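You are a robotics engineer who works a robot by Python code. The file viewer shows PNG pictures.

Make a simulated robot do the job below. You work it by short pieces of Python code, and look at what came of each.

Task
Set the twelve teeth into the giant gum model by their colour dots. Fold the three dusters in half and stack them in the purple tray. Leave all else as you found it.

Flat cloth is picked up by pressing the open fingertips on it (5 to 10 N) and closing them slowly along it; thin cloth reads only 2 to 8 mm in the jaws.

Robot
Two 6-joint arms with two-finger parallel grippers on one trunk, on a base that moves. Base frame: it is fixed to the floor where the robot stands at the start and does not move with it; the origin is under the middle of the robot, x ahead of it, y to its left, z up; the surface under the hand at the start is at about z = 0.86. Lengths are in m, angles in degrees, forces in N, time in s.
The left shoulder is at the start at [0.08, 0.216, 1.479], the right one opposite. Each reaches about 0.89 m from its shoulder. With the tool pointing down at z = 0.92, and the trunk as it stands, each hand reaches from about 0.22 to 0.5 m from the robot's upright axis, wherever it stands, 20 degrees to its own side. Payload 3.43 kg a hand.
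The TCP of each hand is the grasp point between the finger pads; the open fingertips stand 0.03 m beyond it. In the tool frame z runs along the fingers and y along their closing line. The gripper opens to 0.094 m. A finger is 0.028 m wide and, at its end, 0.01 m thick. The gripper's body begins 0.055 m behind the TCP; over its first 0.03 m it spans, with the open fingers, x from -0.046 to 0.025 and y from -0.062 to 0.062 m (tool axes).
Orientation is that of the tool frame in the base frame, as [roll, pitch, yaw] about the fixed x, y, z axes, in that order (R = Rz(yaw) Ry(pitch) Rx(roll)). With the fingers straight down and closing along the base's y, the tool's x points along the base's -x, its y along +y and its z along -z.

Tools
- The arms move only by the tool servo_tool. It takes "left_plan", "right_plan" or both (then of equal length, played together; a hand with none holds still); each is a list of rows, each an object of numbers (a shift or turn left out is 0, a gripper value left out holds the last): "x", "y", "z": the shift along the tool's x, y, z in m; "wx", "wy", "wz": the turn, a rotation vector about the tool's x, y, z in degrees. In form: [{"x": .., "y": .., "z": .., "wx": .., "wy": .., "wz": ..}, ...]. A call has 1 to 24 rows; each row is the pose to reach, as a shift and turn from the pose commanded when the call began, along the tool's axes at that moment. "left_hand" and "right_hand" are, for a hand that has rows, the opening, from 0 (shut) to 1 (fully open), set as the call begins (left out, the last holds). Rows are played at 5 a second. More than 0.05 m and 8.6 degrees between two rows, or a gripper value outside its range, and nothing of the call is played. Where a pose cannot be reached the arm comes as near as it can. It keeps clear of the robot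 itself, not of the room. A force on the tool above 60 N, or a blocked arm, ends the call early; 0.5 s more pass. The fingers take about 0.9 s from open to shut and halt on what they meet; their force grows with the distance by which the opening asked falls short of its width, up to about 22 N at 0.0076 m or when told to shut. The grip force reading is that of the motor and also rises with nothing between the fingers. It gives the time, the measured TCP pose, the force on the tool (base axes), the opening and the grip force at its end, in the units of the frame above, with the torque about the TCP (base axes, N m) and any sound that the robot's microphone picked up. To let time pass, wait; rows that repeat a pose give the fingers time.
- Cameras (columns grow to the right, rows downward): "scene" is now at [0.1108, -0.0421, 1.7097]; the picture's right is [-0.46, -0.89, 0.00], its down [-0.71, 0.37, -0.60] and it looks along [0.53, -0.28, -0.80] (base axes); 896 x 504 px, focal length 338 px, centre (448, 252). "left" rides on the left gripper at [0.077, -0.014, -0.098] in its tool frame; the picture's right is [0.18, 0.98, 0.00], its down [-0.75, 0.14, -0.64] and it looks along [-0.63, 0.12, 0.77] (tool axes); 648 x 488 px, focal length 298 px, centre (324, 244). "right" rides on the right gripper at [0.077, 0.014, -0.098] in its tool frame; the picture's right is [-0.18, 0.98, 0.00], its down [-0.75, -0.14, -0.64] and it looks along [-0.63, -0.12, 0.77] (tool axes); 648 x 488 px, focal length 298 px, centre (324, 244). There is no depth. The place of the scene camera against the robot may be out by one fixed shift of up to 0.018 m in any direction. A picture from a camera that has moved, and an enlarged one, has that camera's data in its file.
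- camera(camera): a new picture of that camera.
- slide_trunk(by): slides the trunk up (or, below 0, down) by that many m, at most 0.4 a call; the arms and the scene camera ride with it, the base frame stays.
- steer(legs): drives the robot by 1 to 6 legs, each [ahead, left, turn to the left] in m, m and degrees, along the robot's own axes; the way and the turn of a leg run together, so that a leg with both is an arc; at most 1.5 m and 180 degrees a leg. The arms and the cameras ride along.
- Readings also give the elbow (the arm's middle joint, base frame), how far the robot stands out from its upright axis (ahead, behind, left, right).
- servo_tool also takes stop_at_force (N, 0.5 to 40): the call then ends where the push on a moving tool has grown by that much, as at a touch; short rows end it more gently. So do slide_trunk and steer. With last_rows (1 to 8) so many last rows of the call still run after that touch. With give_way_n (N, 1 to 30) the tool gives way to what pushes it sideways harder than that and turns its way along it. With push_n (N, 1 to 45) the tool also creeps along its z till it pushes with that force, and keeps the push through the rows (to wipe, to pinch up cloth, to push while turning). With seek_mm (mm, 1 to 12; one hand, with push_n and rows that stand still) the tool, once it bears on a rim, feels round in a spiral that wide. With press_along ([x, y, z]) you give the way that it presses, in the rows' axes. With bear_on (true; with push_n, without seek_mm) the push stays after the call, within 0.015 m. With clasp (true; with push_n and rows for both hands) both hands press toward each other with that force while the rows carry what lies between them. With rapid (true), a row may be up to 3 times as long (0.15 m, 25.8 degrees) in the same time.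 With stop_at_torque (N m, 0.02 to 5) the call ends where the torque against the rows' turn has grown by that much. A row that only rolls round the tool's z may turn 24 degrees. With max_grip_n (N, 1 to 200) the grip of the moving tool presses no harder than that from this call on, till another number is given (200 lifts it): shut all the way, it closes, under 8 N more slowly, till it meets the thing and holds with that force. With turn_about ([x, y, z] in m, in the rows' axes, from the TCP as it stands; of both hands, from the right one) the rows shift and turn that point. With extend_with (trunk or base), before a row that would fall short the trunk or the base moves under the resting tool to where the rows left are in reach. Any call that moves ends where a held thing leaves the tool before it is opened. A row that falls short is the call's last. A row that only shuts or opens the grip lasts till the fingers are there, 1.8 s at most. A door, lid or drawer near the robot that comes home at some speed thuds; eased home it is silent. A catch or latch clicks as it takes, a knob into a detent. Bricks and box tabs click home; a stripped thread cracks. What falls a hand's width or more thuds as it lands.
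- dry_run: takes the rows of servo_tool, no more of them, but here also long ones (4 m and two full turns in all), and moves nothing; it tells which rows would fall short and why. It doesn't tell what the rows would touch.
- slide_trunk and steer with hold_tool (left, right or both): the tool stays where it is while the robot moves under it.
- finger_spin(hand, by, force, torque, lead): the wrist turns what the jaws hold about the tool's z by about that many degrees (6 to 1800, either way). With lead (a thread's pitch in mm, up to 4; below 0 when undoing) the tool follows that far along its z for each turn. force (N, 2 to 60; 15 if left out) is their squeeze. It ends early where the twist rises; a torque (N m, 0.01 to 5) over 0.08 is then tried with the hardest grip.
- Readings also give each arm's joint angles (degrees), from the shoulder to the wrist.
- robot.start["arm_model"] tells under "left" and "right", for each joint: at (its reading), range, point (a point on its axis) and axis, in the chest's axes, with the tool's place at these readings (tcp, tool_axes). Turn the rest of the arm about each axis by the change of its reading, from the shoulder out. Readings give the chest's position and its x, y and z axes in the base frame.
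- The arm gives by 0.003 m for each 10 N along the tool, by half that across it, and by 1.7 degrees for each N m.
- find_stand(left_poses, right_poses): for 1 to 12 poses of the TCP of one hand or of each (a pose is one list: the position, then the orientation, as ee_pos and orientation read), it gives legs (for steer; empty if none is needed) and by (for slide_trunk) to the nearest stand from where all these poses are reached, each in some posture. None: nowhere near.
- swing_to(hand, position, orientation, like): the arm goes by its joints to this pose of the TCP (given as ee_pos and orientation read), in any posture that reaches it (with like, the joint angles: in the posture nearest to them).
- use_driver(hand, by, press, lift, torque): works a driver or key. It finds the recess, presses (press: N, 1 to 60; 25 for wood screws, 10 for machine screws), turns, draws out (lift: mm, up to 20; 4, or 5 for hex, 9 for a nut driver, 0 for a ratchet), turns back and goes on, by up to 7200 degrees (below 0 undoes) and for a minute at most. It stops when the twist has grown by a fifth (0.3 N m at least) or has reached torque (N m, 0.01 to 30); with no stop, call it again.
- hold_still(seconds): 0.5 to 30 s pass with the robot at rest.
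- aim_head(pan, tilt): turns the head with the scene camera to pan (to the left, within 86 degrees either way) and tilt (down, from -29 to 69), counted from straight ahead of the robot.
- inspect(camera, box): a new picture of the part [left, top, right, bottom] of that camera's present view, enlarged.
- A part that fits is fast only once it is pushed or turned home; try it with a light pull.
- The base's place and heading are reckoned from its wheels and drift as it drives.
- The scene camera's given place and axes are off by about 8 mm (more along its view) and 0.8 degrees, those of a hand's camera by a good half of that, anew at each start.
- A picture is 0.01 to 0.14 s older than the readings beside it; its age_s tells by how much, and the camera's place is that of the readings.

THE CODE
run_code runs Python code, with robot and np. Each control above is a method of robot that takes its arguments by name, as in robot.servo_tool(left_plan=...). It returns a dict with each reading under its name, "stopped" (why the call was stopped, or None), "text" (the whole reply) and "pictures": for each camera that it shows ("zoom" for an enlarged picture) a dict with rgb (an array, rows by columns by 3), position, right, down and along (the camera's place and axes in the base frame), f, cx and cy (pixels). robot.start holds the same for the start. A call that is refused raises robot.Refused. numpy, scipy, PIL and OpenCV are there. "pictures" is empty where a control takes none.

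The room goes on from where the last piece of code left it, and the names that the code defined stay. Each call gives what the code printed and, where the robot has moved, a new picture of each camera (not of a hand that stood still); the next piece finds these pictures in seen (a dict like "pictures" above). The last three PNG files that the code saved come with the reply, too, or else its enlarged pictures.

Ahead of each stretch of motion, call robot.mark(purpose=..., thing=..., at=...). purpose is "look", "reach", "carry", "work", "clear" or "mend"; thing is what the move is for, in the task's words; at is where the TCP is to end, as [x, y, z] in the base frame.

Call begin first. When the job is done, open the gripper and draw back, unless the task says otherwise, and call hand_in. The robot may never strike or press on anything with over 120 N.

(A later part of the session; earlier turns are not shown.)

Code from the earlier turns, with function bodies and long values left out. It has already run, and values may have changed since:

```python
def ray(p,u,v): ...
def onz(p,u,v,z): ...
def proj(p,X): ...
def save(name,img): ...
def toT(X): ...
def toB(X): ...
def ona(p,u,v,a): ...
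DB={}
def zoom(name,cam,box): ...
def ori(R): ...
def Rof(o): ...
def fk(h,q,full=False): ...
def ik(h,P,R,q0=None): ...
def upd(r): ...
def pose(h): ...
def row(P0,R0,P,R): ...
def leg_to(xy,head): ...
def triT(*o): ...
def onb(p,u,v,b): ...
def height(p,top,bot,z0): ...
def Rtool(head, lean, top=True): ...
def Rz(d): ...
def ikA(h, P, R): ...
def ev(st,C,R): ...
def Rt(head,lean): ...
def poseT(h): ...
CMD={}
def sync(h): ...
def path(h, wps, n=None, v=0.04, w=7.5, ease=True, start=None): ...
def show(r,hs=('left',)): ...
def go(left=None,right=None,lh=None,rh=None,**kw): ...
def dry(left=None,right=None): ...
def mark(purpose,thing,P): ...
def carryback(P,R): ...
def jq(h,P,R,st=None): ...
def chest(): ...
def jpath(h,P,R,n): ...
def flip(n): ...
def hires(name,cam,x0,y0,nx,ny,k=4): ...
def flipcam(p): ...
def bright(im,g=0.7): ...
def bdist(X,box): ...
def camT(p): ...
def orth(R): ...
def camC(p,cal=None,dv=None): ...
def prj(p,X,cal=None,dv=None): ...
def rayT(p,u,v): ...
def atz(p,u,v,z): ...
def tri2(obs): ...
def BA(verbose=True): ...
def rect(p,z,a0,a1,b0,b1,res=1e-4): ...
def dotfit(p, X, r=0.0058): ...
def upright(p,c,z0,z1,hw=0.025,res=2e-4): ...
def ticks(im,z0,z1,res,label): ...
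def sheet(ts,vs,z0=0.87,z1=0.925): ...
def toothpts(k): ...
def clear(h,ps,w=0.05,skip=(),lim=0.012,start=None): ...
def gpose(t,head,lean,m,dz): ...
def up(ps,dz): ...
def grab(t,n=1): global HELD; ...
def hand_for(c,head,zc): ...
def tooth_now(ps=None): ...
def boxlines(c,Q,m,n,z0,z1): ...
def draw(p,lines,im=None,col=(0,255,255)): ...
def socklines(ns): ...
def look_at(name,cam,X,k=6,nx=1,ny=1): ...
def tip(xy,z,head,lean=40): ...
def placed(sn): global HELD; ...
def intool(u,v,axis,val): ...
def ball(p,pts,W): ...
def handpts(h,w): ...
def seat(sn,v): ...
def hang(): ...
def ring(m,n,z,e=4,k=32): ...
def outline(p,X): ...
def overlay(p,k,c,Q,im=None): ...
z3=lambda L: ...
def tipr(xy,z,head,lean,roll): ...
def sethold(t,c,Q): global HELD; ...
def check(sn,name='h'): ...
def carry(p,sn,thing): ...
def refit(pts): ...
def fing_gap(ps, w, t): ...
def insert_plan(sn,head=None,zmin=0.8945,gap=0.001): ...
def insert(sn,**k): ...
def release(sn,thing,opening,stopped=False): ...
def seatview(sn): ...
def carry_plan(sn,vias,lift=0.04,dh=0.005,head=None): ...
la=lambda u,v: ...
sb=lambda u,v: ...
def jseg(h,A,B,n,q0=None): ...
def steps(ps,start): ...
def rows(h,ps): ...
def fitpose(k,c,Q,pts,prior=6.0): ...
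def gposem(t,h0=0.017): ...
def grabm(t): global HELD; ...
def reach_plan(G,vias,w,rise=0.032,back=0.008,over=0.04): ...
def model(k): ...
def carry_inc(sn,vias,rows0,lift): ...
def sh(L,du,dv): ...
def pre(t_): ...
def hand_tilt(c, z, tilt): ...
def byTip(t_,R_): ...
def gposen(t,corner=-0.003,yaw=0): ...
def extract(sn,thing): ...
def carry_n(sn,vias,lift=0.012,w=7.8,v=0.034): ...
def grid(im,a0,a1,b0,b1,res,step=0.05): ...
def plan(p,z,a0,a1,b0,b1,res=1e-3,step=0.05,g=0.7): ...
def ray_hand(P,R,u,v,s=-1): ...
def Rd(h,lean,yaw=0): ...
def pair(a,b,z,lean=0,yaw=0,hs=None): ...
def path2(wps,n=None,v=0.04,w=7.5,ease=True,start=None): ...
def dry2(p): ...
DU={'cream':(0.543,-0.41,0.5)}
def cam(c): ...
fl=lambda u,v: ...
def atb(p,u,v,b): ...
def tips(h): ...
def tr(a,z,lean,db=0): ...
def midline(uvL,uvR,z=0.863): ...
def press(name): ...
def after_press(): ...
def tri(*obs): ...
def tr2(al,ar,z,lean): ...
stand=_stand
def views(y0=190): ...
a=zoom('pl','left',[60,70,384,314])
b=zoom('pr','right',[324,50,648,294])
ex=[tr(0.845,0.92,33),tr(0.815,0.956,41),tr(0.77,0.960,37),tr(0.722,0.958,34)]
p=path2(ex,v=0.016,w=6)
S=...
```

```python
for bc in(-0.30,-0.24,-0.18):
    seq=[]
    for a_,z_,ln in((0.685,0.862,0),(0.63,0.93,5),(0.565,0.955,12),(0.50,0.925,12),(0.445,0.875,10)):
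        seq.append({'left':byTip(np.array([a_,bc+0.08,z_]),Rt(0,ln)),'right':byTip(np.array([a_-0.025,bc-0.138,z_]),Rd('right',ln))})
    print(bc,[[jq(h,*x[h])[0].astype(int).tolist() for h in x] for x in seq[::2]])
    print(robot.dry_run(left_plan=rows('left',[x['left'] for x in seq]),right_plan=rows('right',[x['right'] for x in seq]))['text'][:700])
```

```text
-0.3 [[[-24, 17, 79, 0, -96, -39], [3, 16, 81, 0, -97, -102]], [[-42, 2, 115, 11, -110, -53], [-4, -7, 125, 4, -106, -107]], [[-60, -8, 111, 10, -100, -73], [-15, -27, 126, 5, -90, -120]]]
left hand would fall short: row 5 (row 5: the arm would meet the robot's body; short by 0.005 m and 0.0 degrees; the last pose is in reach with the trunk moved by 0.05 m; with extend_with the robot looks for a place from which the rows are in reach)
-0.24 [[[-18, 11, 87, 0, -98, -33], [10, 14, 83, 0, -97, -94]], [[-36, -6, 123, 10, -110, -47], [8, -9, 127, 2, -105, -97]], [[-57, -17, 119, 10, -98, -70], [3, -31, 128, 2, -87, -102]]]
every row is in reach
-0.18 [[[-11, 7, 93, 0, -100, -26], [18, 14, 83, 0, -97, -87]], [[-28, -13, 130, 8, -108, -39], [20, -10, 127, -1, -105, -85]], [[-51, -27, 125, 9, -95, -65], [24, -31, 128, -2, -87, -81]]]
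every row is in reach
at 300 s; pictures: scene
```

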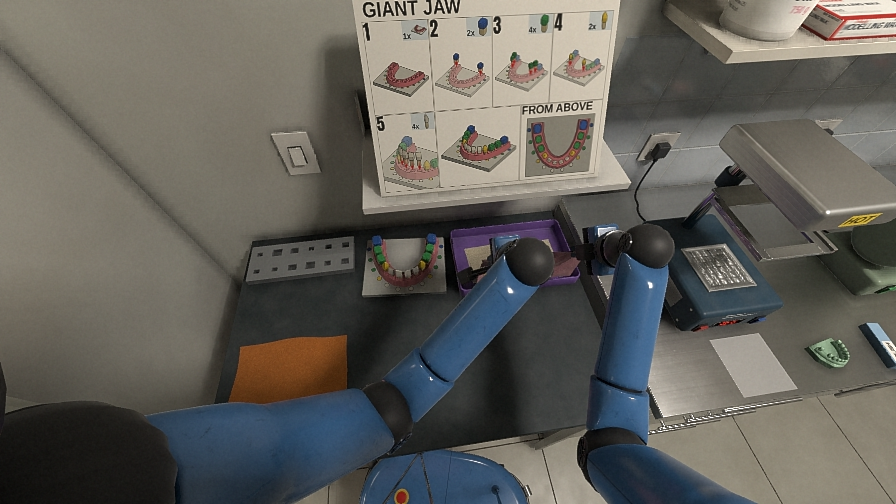

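```python
BC=-0.20
w1=[pair(0.692,-0.31,1.02,33,1),pair(0.692,BC-0.015,0.998,31,0),pair(0.686,BC,0.977,30,0)]
w2=[pair(0.668,BC,0.957,29,0),pair(0.635,BC,0.927,27,0),pair(0.60,BC,0.897,25,0),pair(0.568,BC,0.877,23,0)]
p1=path2(w1,v=0.024);p2=path2(w2,v=0.014,start=w1[-1]);p={h:p1[h]+p2[h] for h in p1}
for h in p:clear(h,p[h],0.003,lim=0.03)
if len(p['left'])<=24 and dry2(p):
    r=go(p['left'],p['right'])
```

```text
clear {'finger/table': np.float64(10.5)} J4min 100.0 J6min -99.0
clear {'finger/table': np.float64(10.5)} J4min 110.0 J6min -90.0
22 [array([0.023, 0.753]), array([0.023, 0.754])] every row is in reach
t 304.7 stopped None
left T [ 0.5546 -0.1044  0.9069] err [-1.7  0.6  2.3] [ 0.3 -0.1  0.4] F [0.6 0.2 0.8] w 0.0027 gf 7.2 q [-35.7, -19.8, 0.0, 119.0, -18.0, -84.7, -39.6]
right T [ 0.5564 -0.2944  0.9064] err [0.1 0.6 1.8] [-0.1 -0.   0.1] F [-0.2 -1.2  0.5] w 0.0027 gf 6.7 q [-25.7, -14.4, 0.0, 114.8, -4.3, -77.7, -79.2]
["left joints allow a turn about the tool's z of: [130.0, -210.0]", "right joints allow a turn about the tool's z of: [250.0, -90.0]"]
at 305 s; pictures: scene, right, left
```

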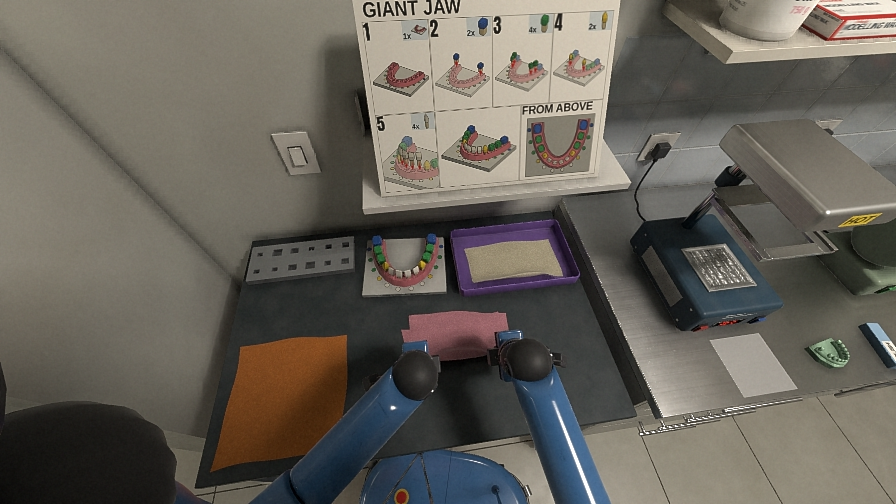

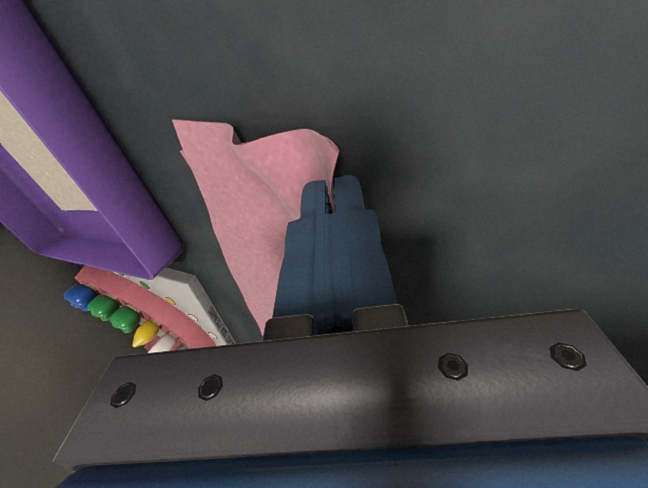

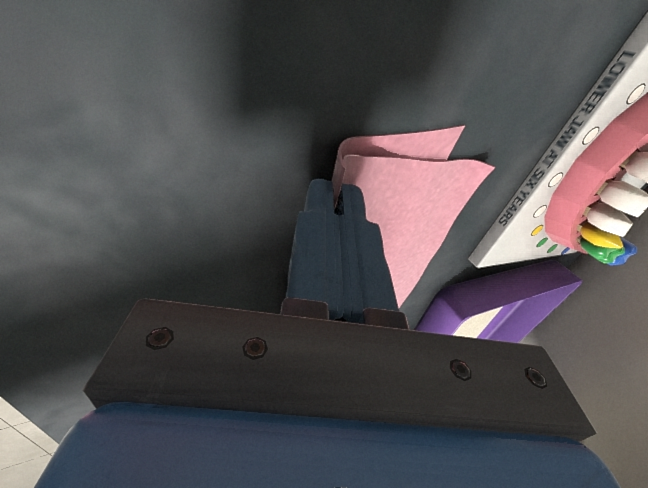

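```python
S=hires('ps','scene',380,290,1,1,6);save('a.png',plan(S,0.864,0.52,0.73,-0.36,-0.04,res=0.0003,step=0.02))
S2=hires('ps2','scene',440,215,1,1,6);save('b.png',bright(S2['rgb']))
a=zoom('pl','left',[300,90,516,252]);b=zoom('pr','right',[155,80,371,242])
save('c.png',np.hstack([bright(a['rgb'][::-1,::-1]),bright(b['rgb'][::-1,::-1])]))
```

```text
at 305 s; pictures: a.png, b.png, c.png
```

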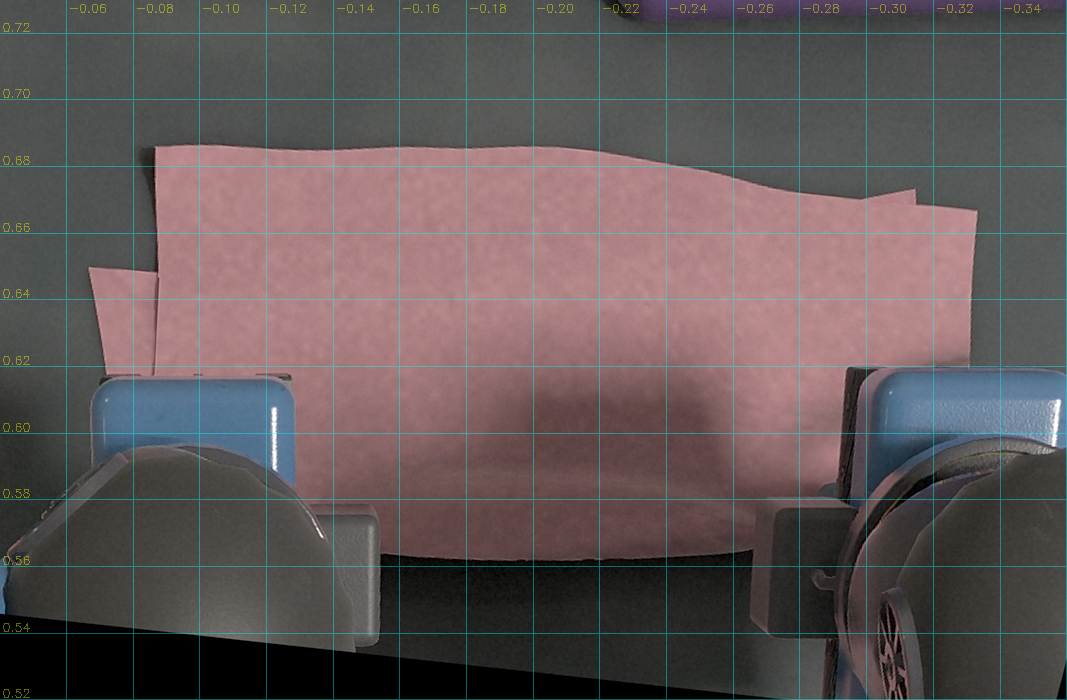

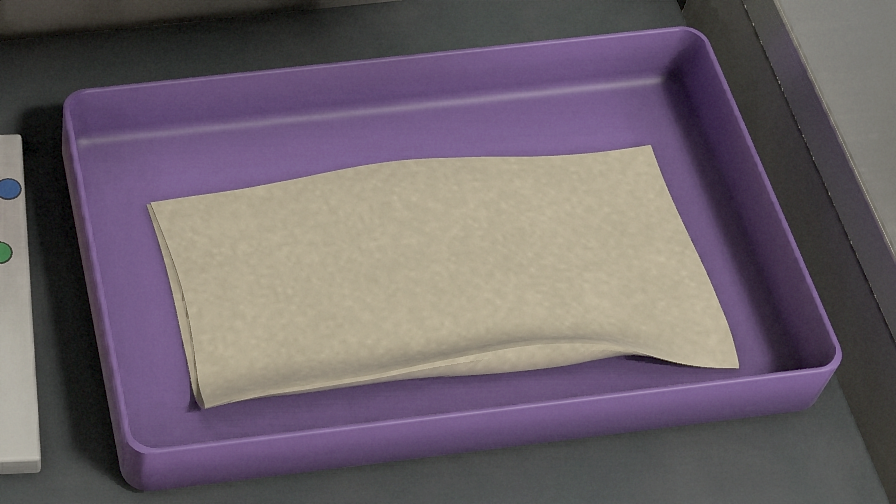

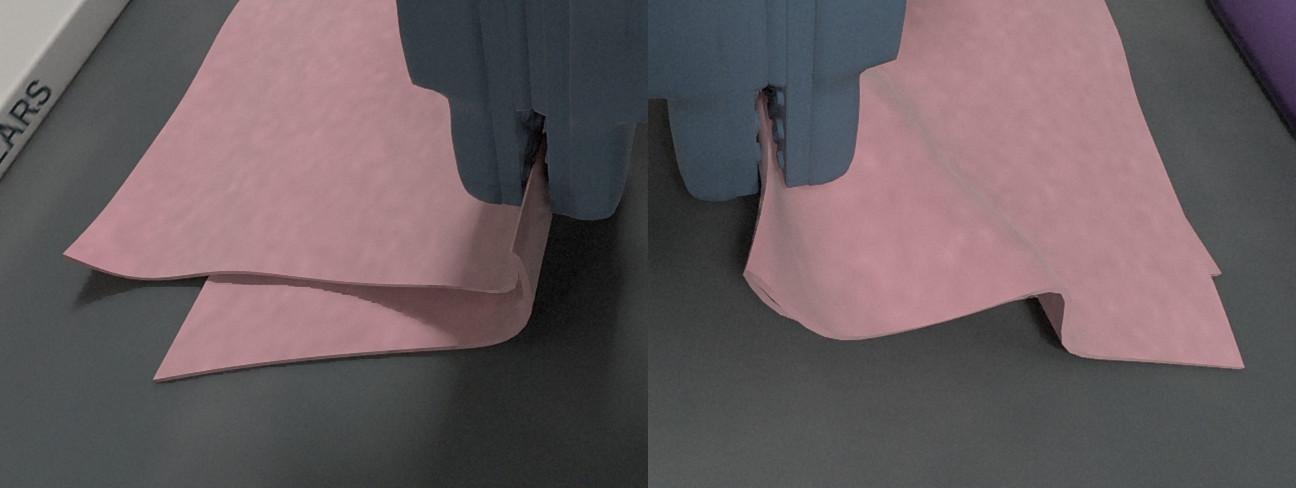

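```python
def both(l,r):return {'left':l,'right':r}
HL=byTip(np.array([0.674,-0.122,0.89]),Rt(0,0));HR_=byTip(np.array([0.637,-0.336,0.89]),Rd('right',0))
o=[pair(0.568,BC,0.878,23,0),pair(0.563,BC,0.890,23,0),pair(0.558,BC,0.908,22,0)]
p1={h:[x[h] for x in o] for h in('left','right')}
mid=both(byTip(np.array([0.61,-0.112,0.922]),Rz(45)@Rd('left',10)),byTip(np.array([0.595,-0.315,0.922]),Rd('right',10)))
p2=path2([mid,both(HL,HR_)],start=o[-1],w=8.2);p={h:p1[h]+p2[h] for h in p1}
for h in p:clear(h,p[h],0.04,lim=0.03)
if dry2(p):
    mark('mend','pink duster',HL[0]-[0,0,0.028]);r=go(p['left'],p['right'],0.45,0.45)
    S=hires('ps','scene',380,290,1,1,6);save('a.png',plan(S,0.864,0.52,0.73,-0.36,-0.04,res=0.0003,step=0.02))
```

```text
clear {'finger/table': np.float64(3.5)} J4min 98.0 J6min -110.0
clear {'finger/table': np.float64(3.5)} J4min 93.0 J6min -104.0
16 [array([0.019, 7.711]), array([0.019, 2.034])] every row is in reach
t 309.2 stopped None
left T [ 0.6725 -0.1208  0.9219] err [-1.5  1.2  1.9] [-0.   0.3  0.2] F [-1.4  1.7  1. ] w 0.0428 gf 0.1 q [-14.3, 7.0, 0.0, 98.2, 0.1, -105.4, 29.5]
right T [ 0.6369 -0.3361  0.9217] err [-0.1 -0.1  1.7] [ 0.  -0.2  0.3] F [-0.7 -0.7 -0.3] w 0.0425 gf 0.1 q [-16.0, 10.6, 0.0, 93.5, 0.0, -103.8, -89.2]
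["left joints allow a turn about the tool's z of: [200.0, -140.0]", "right joints allow a turn about the tool's z of: [260.0, -80.0]"]
at 309 s; pictures: scene, right, left, a.png
```

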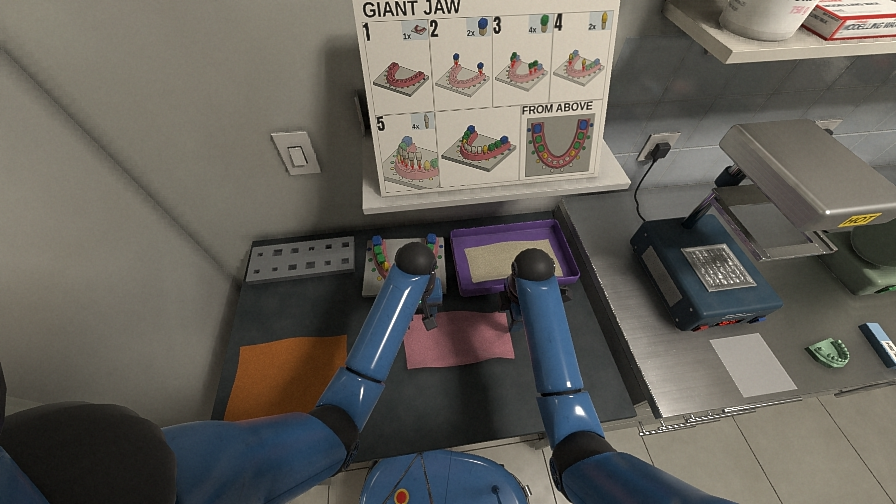

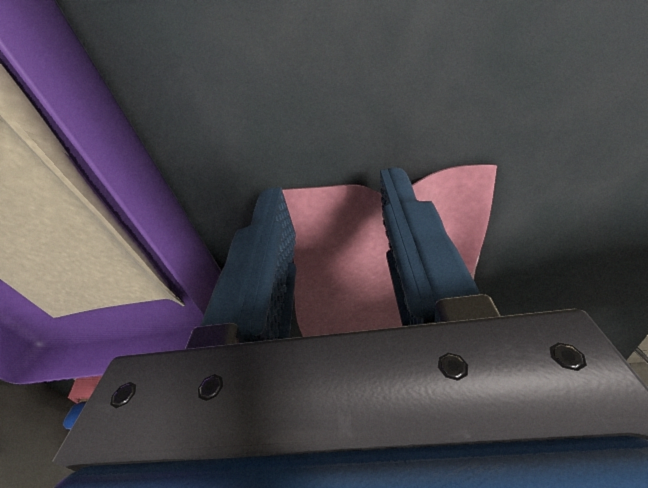

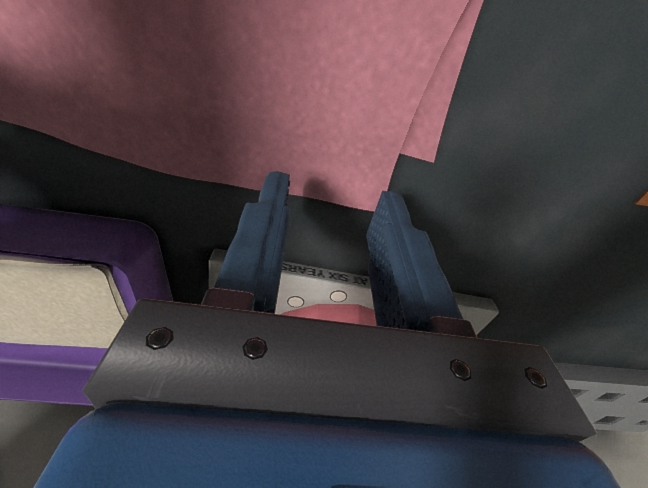

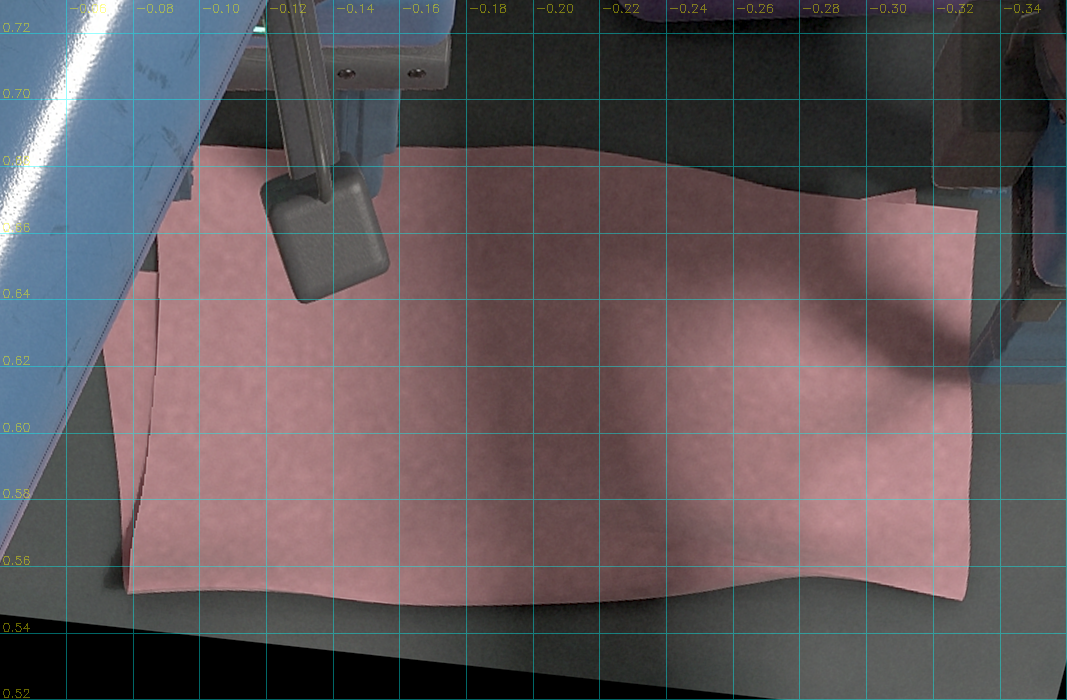

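```python
Rr=hires('pr','right',243,122,2,1,4);L=cam('left')
save('a.png',np.hstack([plan(Rr,0.863,0.54,0.70,-0.36,-0.28,res=0.0002,step=0.01),plan(L,0.863,0.54,0.70,-0.20,-0.05,res=0.0002,step=0.01)]))
save('b.png',bright(Rr['rgb']))
```

```text
at 309 s; pictures: a.png, b.png
```

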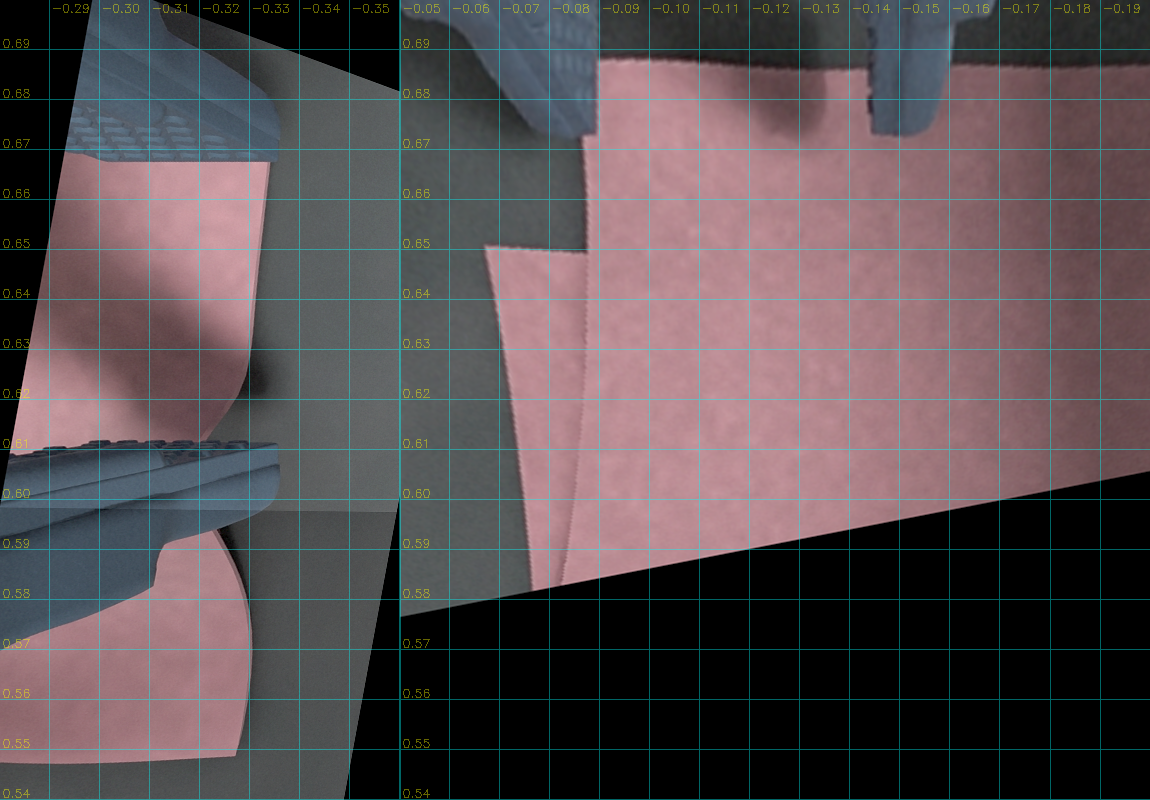

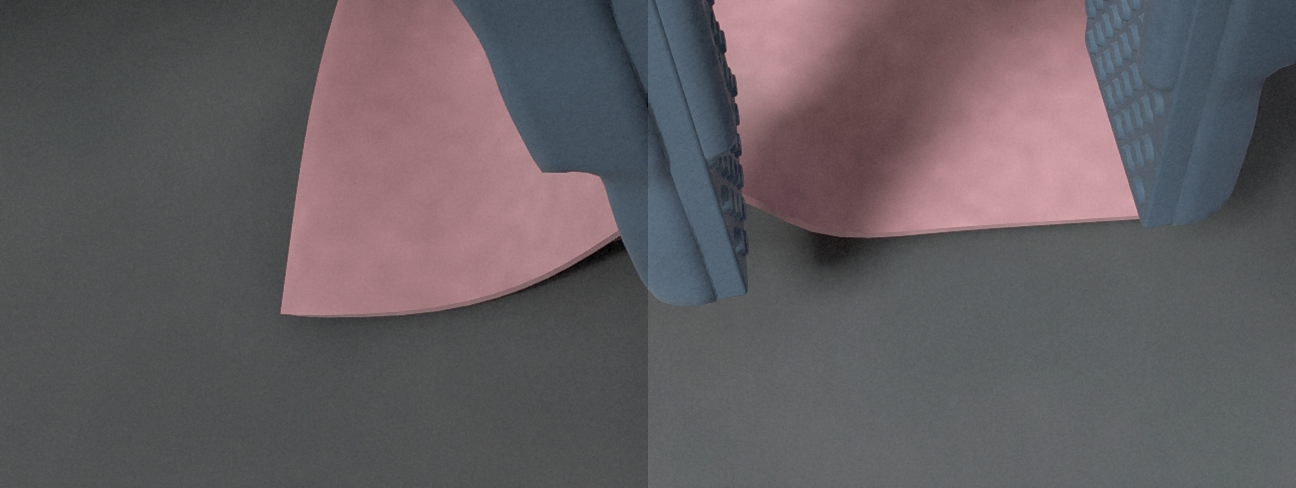

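```python
PL=np.array([0.675,-0.123]);PR=np.array([0.640,-0.334])
g=both(byTip(np.r_[PL,0.864],Rt(0,0)),byTip(np.r_[PR,0.864],Rd('right',0,6)))
p=path2([g],n=3,ease=False)
r=go(p['left'],p['right'],0.45,0.41)
r=go([CMD['left']]*4,[CMD['right']]*4,push_n=7)
```

```text
t 310.4 stopped None
left T [ 0.6731 -0.1222  0.8957] err [-1.9  0.8  1.7] [0.1 0.3 0.1] F [-0.8  1.   1.7] w 0.0428 gf 0.2 q [-14.4, 6.7, 0.0, 93.9, 0.1, -100.8, 29.5]
right T [ 0.6399 -0.3338  0.8953] err [-0.1  0.2  1.3] [-0.   0.  -0.1] F [ 0.3 -0.1  0.4] w 0.0394 gf 0.1 q [-16.3, 10.8, 0.0, 88.5, 0.0, -99.3, -94.6]
["left joints allow a turn about the tool's z of: [200.0, -140.0]", "right joints allow a turn about the tool's z of: [260.0, -70.0]"]
t 311.7 stopped None
left T [ 0.6727 -0.1222  0.8921] err [-2.3  0.8 -1.9] [-0.   0.2  0.1] F [-0.6  0.8  4.4] w 0.0428 gf 0.1 q [-14.4, 6.6, 0.0, 93.2, 0.1, -100.1, 29.5]
right T [ 0.6404 -0.3339  0.8922] err [ 0.4  0.1 -1.8] [ 0.1   0.01 -0.1 ] F [ 0.4 -0.3  5.5] w 0.0384 gf 0.1 q [-16.2, 10.9, 0.0, 87.7, 0.2, -98.6, -94.6]
["left joints allow a turn about the tool's z of: [200.0, -140.0]", "right joints allow a turn about the tool's z of: [260.0, -70.0]"]
at 312 s; pictures: scene, right, left
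```

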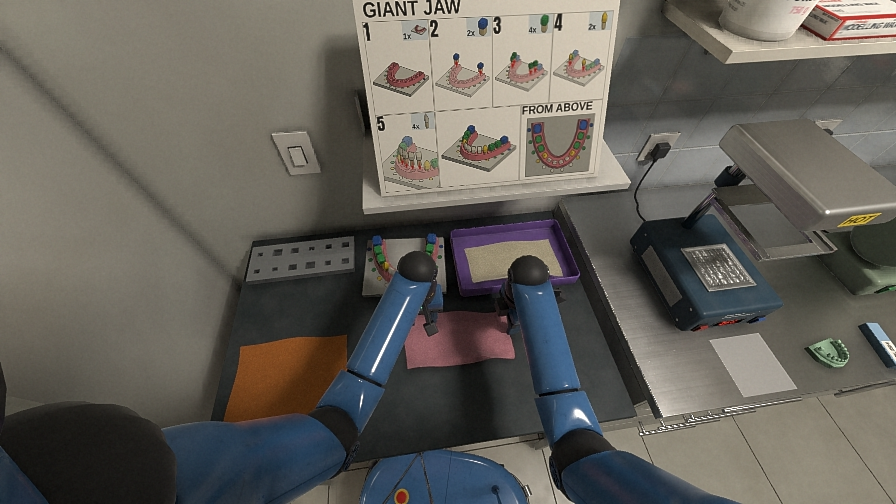

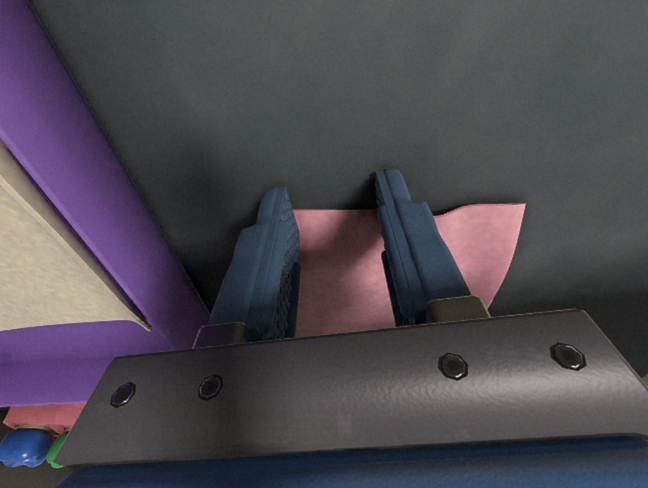

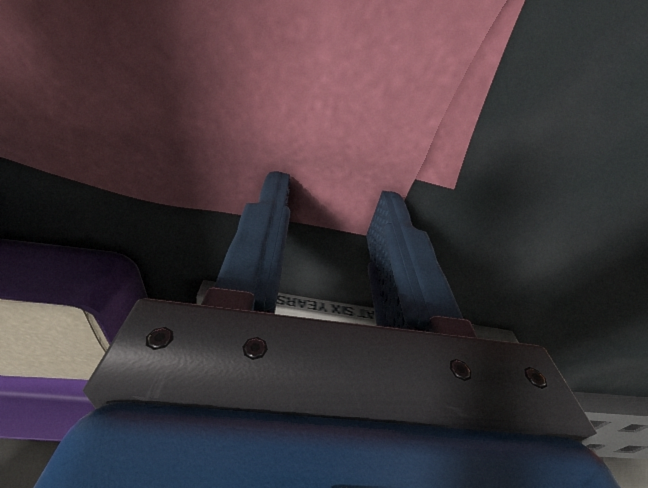

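```python
r=go([CMD['left']]*2,[CMD['right']]*2,push_n=8)
if r['left_wrist_force'][2]>5.5 and r['right_wrist_force'][2]>5.5:
    r=go([CMD['left']]*3,[CMD['right']]*3,0.0,0.0,push_n=8,max_grip_n=7)
    a=zoom('pl','left',[230,110,446,272]);b=zoom('pr','right',[225,110,441,272])
    save('a.png',np.hstack([bright(a['rgb'][::-1,::-1]),bright(b['rgb'][::-1,::-1])]))
    S=hires('ps','scene',380,290,1,1,6);save('b.png',plan(S,0.864,0.52,0.73,-0.36,-0.04,res=0.0003,step=0.02))
```

```text
t 312.3 stopped None
left T [ 0.6726 -0.1222  0.892 ] err [-2.4  0.8 -2. ] [-0.   0.1  0.1] F [-0.1  1.2  6.6] w 0.0428 gf 0.1 q [-14.4, 6.6, 0.0, 93.2, 0.1, -99.9, 29.5]
right T [ 0.6404 -0.3339  0.8921] err [ 0.4  0.1 -1.9] [ 0.11 -0.09 -0.1 ] F [-0.3 -0.6  7.7] w 0.0384 gf 0.0 q [-16.2, 11.0, 0.0, 87.5, 0.2, -98.5, -94.6]
["left joints allow a turn about the tool's z of: [200.0, -140.0]", "right joints allow a turn about the tool's z of: [260.0, -70.0]"]
t 317.0 stopped None
left T [ 0.6727 -0.1248  0.8919] err [-2.3 -1.8 -2.1] [-0.4 -0.   0.2] F [-1.8 -5.2  8.3] w 0.0068 gf 7.1 q [-14.5, 6.7, 0.0, 93.0, 0.4, -99.6, 29.8]
right T [ 0.6401 -0.333   0.8921] err [ 0.1  1.  -1.9] [ 0.62 -0.13  0.3 ] F [-1.1  2.6  7.8] w 0.0027 gf 7.0 q [-16.1, 11.0, 0.0, 87.5, 0.6, -98.5, -95.0]
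["left joints allow a turn about the tool's z of: [200.0, -140.0]", "right joints allow a turn about the tool's z of: [260.0, -70.0]"]
at 317 s; pictures: scene, right, left, a.png, b.png
```

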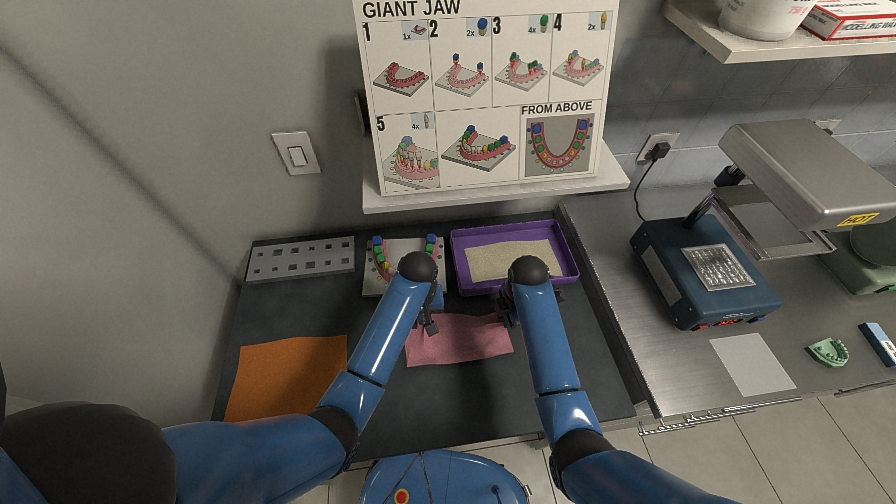

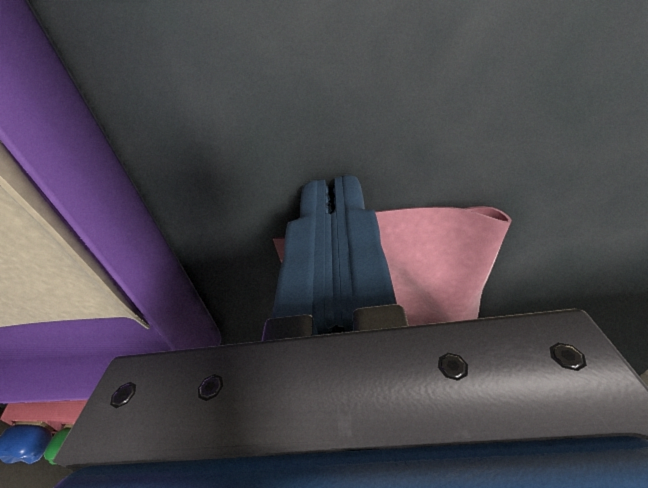

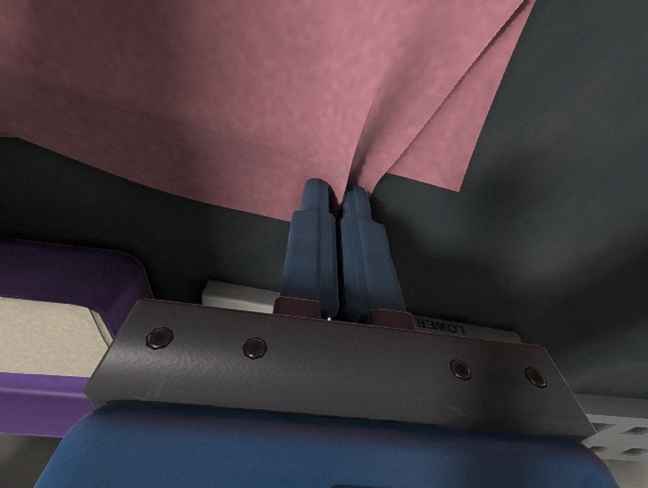

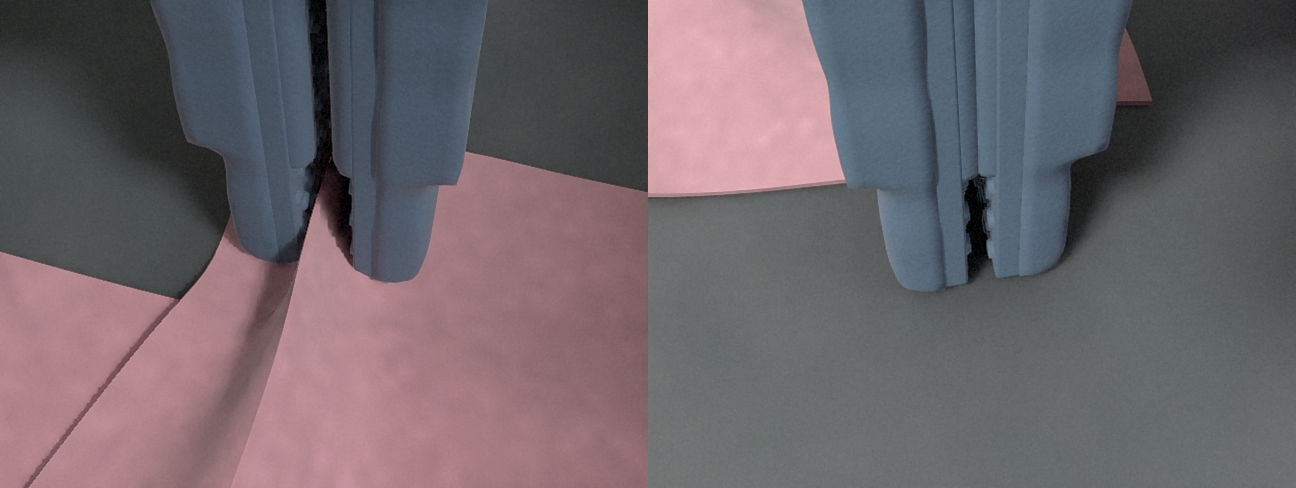

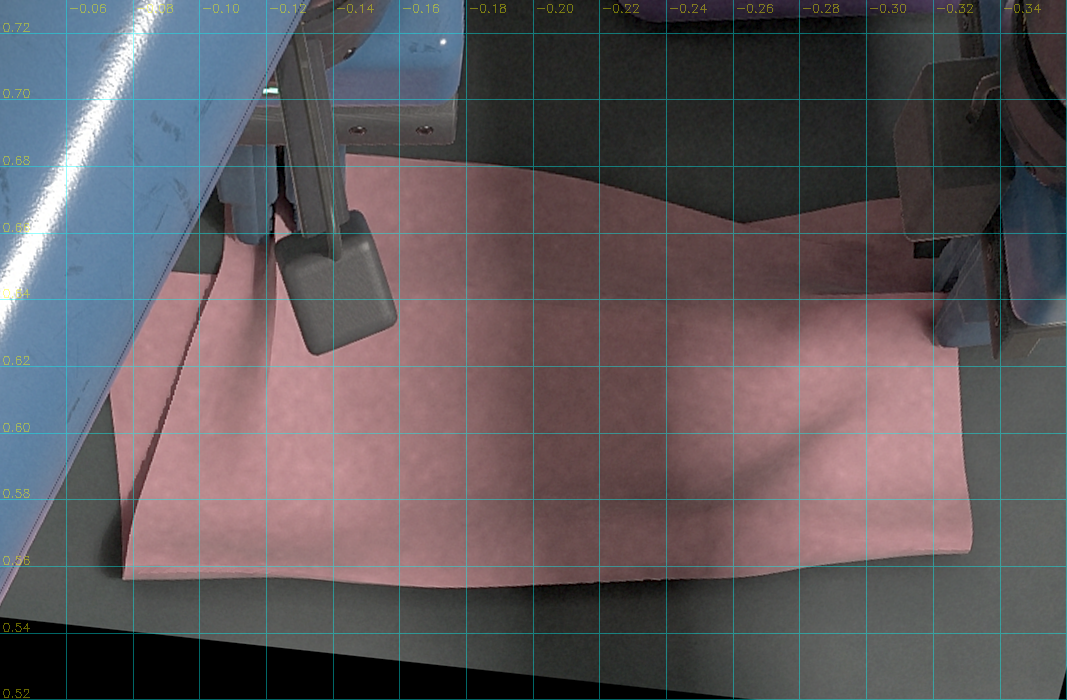

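```python
P,R=CMD['left']
r=go([(P+[0,-0.003,0],R),(P+[0,-0.006,0],R),(P+[0,-0.006,0],R)],None,0.0,None,push_n=6,max_grip_n=200)
```

```text
t 317.8 stopped None
left T [ 0.6727 -0.1276  0.8919] err [-2.3  1.4 -2.1] [-0.1 -0.   0.3] F [-1.4  1.5  7.1] w 0.0027 gf 10.8 q [-15.2, 7.1, 0.0, 92.5, 0.1, -99.7, 30.4]
["left joints allow a turn about the tool's z of: [200.0, -140.0]"]
at 318 s; pictures: scene, left
```

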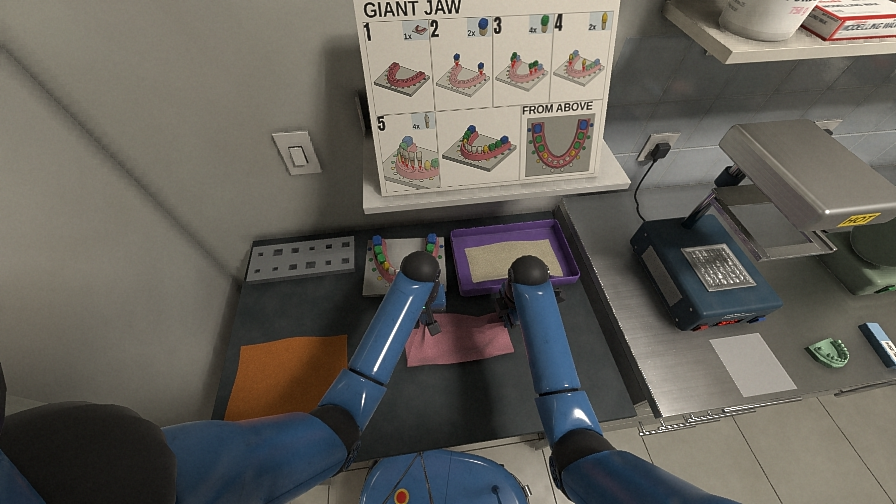

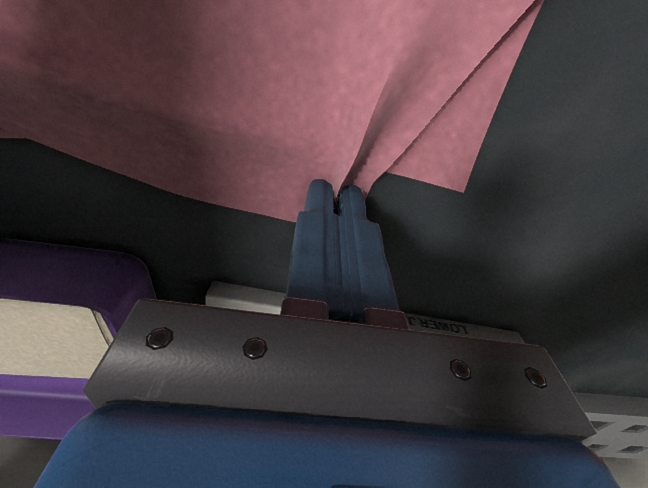

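```python
for h in('left','right'):
    P,R=CMD[h];CMD[h]=(np.array([P[0],P[1],poseT(h)[0][2]-0.0046]),R)
Lp=[(0.667,-0.131,0.885,0),(0.637,-0.133,0.922,3),(0.592,-0.134,0.944,7),(0.552,-0.135,0.946,10),(0.512,-0.136,0.925,10),(0.484,-0.137,0.895,10),(0.470,-0.137,0.874,10)]
Rp=[(0.634,-0.334,0.885,0),(0.612,-0.334,0.914,3),(0.585,-0.335,0.931,7),(0.555,-0.336,0.933,10),(0.522,-0.337,0.918,10),(0.498,-0.338,0.894,10),(0.482,-0.338,0.874,10)]
wp=[both(byTip(np.array(l[:3]),Rt(0,l[3])),byTip(np.array(r_[:3]),Rd('right',r_[3],6))) for l,r_ in zip(Lp,Rp)]
p={h:[] for h in wp[0]};prev=dict(CMD)
for x in wp:
    for h in p:p[h]+=path(h,[x[h]],n=2,ease=False,start=prev[h])
    prev=x
for h in p:clear(h,p[h],0.003,lim=0.02,skip=('table',))
if dry2(p):
    mark('mend','pink duster',wp[-1]['left'][0]);r=go(p['left'],p['right'])
```

```text
clear {} J4min 92.0 J6min -111.0
clear {} J4min 87.0 J6min -106.0
14 [array([0.026, 2.   ]), array([0.019, 2.   ])] every row is in reach
t 321.0 stopped None
left T [ 0.4634 -0.1367  0.9055] err [-1.4  0.3  2. ] [0.3  0.1  0.45] F [0.5 0.4 1.1] w 0.0027 gf 10.6 q [-49.5, -19.3, 0.0, 120.8, -9.2, -97.4, 63.4]
right T [ 0.4768 -0.3387  0.9044] err [-0.  -0.1  0.9] [0.18 0.22 0.2 ] F [0.3 0.  1. ] w 0.0027 gf 7.0 q [-15.2, -20.6, 0.0, 121.5, 1.2, -91.2, -95.9]
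["left joints allow a turn about the tool's z of: [230.0, -100.0]", "right joints allow a turn about the tool's z of: [260.0, -70.0]"]
at 321 s; pictures: scene, right, left
```

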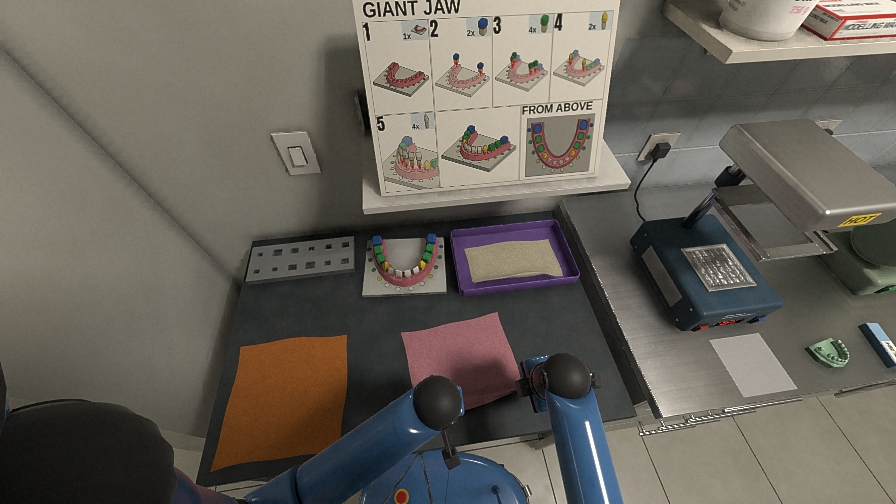

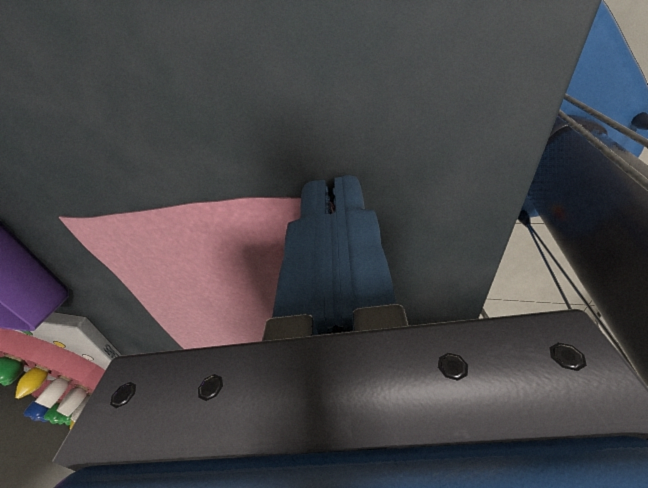

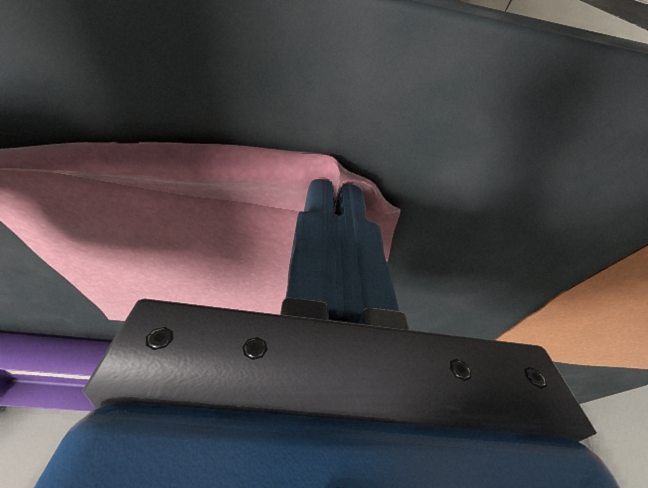

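```python
a=zoom('pl','left',[215,110,431,272])
S=hires('ps','scene',390,300,1,1,4)
save('a.png',bright(a['rgb'][::-1,::-1]));save('b.png',plan(S,0.864,0.38,0.70,-0.40,-0.02,res=0.0004,step=0.02))
for da,ln in((-0.02,8),(-0.035,5),(-0.05,2),(-0.065,0)):
    x=both(byTip(np.array([0.470+da,-0.137,0.885]),Rt(0,ln)),byTip(np.array([0.482+da,-0.338,0.885]),Rd('right',ln,6)))
    print(da,robot.dry_run(left_plan=rows('left',[x['left']]),right_plan=rows('right',[x['right']]))['text'][:200])
```

```text
-0.02 every row is in reach
-0.035 every row is in reach
-0.05 every row is in reach
-0.065 every row is in reach
at 321 s; pictures: scene, a.png, b.png
```

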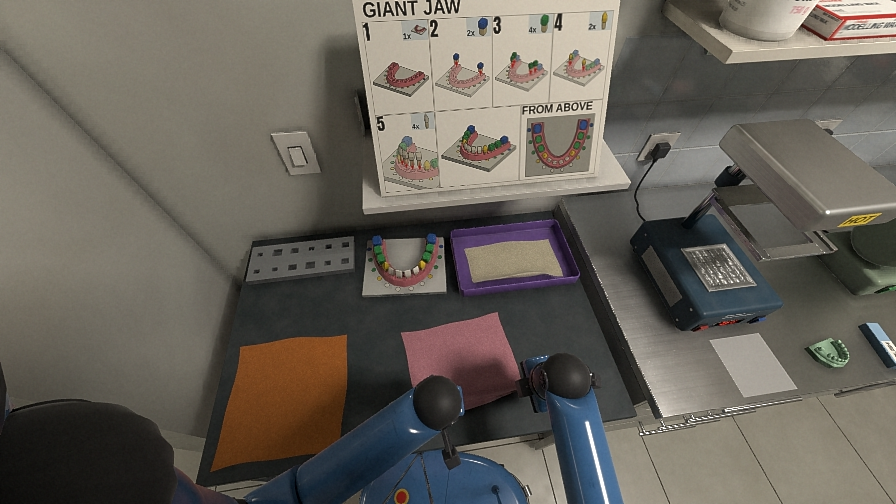

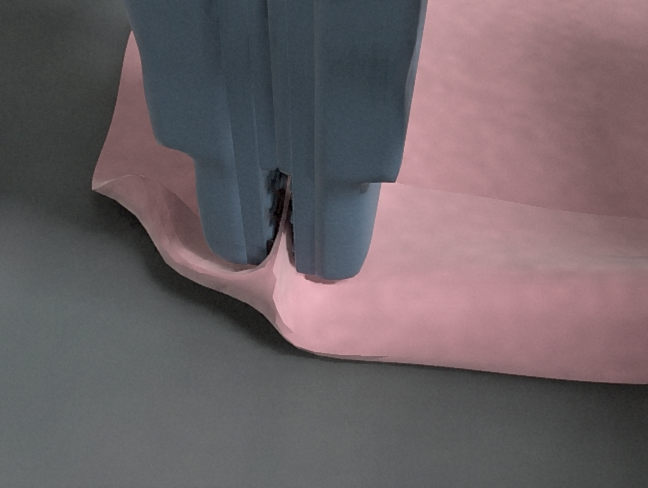

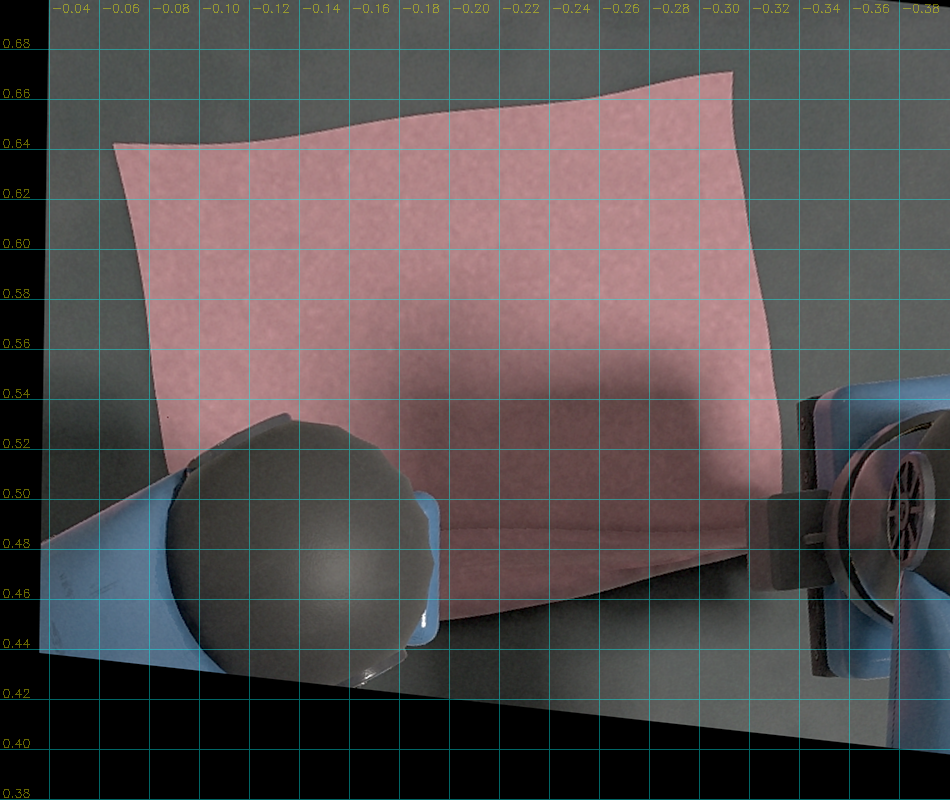

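```python
DU['pink']=(0.532,-0.2045,6.7);a_,b_,y_=DU['pink']
Ls=[(0.470,-0.137,0.874,10),(0.463,-0.137,0.873,8),(0.451,-0.138,0.873,6),(0.440,-0.138,0.878,4),(0.437,-0.137,0.895,2),(0.45,-0.133,0.915,1)]
Rs=[(0.482,-0.338,0.872,10),(0.473,-0.336,0.869,8),(0.459,-0.334,0.868,6),(0.444,-0.333,0.869,4),(0.437,-0.332,0.89,2),(0.45,-0.328,0.915,1)]
o=[both(byTip(np.array(l[:3]),Rt(0,l[3])),byTip(np.array(r_[:3]),Rd('right',r_[3],6))) for l,r_ in zip(Ls,Rs)]
p1={h:[x[h] for x in o] for h in('left','right')}
mid=both(byTip(np.array([0.49,-0.122,0.918]),Rz(48)@Rd('left',0)),byTip(np.array([0.50,-0.312,0.918]),Rd('right',0,6.4)))
p2=path2([mid,pair(a_,b_,0.897,0,y_)],start=o[-1],w=8.2);p={h:p1[h]+p2[h] for h in p1}
for h in p:clear(h,p[h],0.014,lim=0.02)
if dry2(p):
    mark('mend','pink duster',pair(a_,b_,0.862,0,y_)['left'][0]);r=go(p['left'],p['right'],0.15,0.15)
    S=hires('ps','scene',360,305,1,1,4);save('a.png',plan(S,0.864,0.38,0.70,-0.40,-0.02,res=0.0004,step=0.02))
```

```text
clear {'finger/table': np.float64(9.1)} J4min 120.0 J6min -111.0
clear {'finger/table': np.float64(4.2)} J4min 111.0 J6min -111.0
18 [array([0.024, 7.574]), array([0.029, 2.   ])] every row is in reach
t 325.0 stopped None
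left T [ 0.5197 -0.1095  0.9291] err [-1.2  0.7  2.1] [0.37 0.25 0.2 ] F [-1.7 -0.1  0.8] w 0.0139 gf 0.1 q [-28.6, -13.3, 0.0, 120.9, -0.1, -107.9, -39.6]
right T [ 0.543  -0.2988  0.9276] err [-0.   0.1  0.6] [ 0.2   0.02 -0.  ] F [-0.7 -0.9  0.2] w 0.0136 gf 0.0 q [-22.7, -3.3, 0.0, 111.1, 0.2, -107.8, -88.9]
["left joints allow a turn about the tool's z of: [130.0, -210.0]", "right joints allow a turn about the tool's z of: [260.0, -80.0]"]
at 325 s; pictures: scene, right, left, a.png
```

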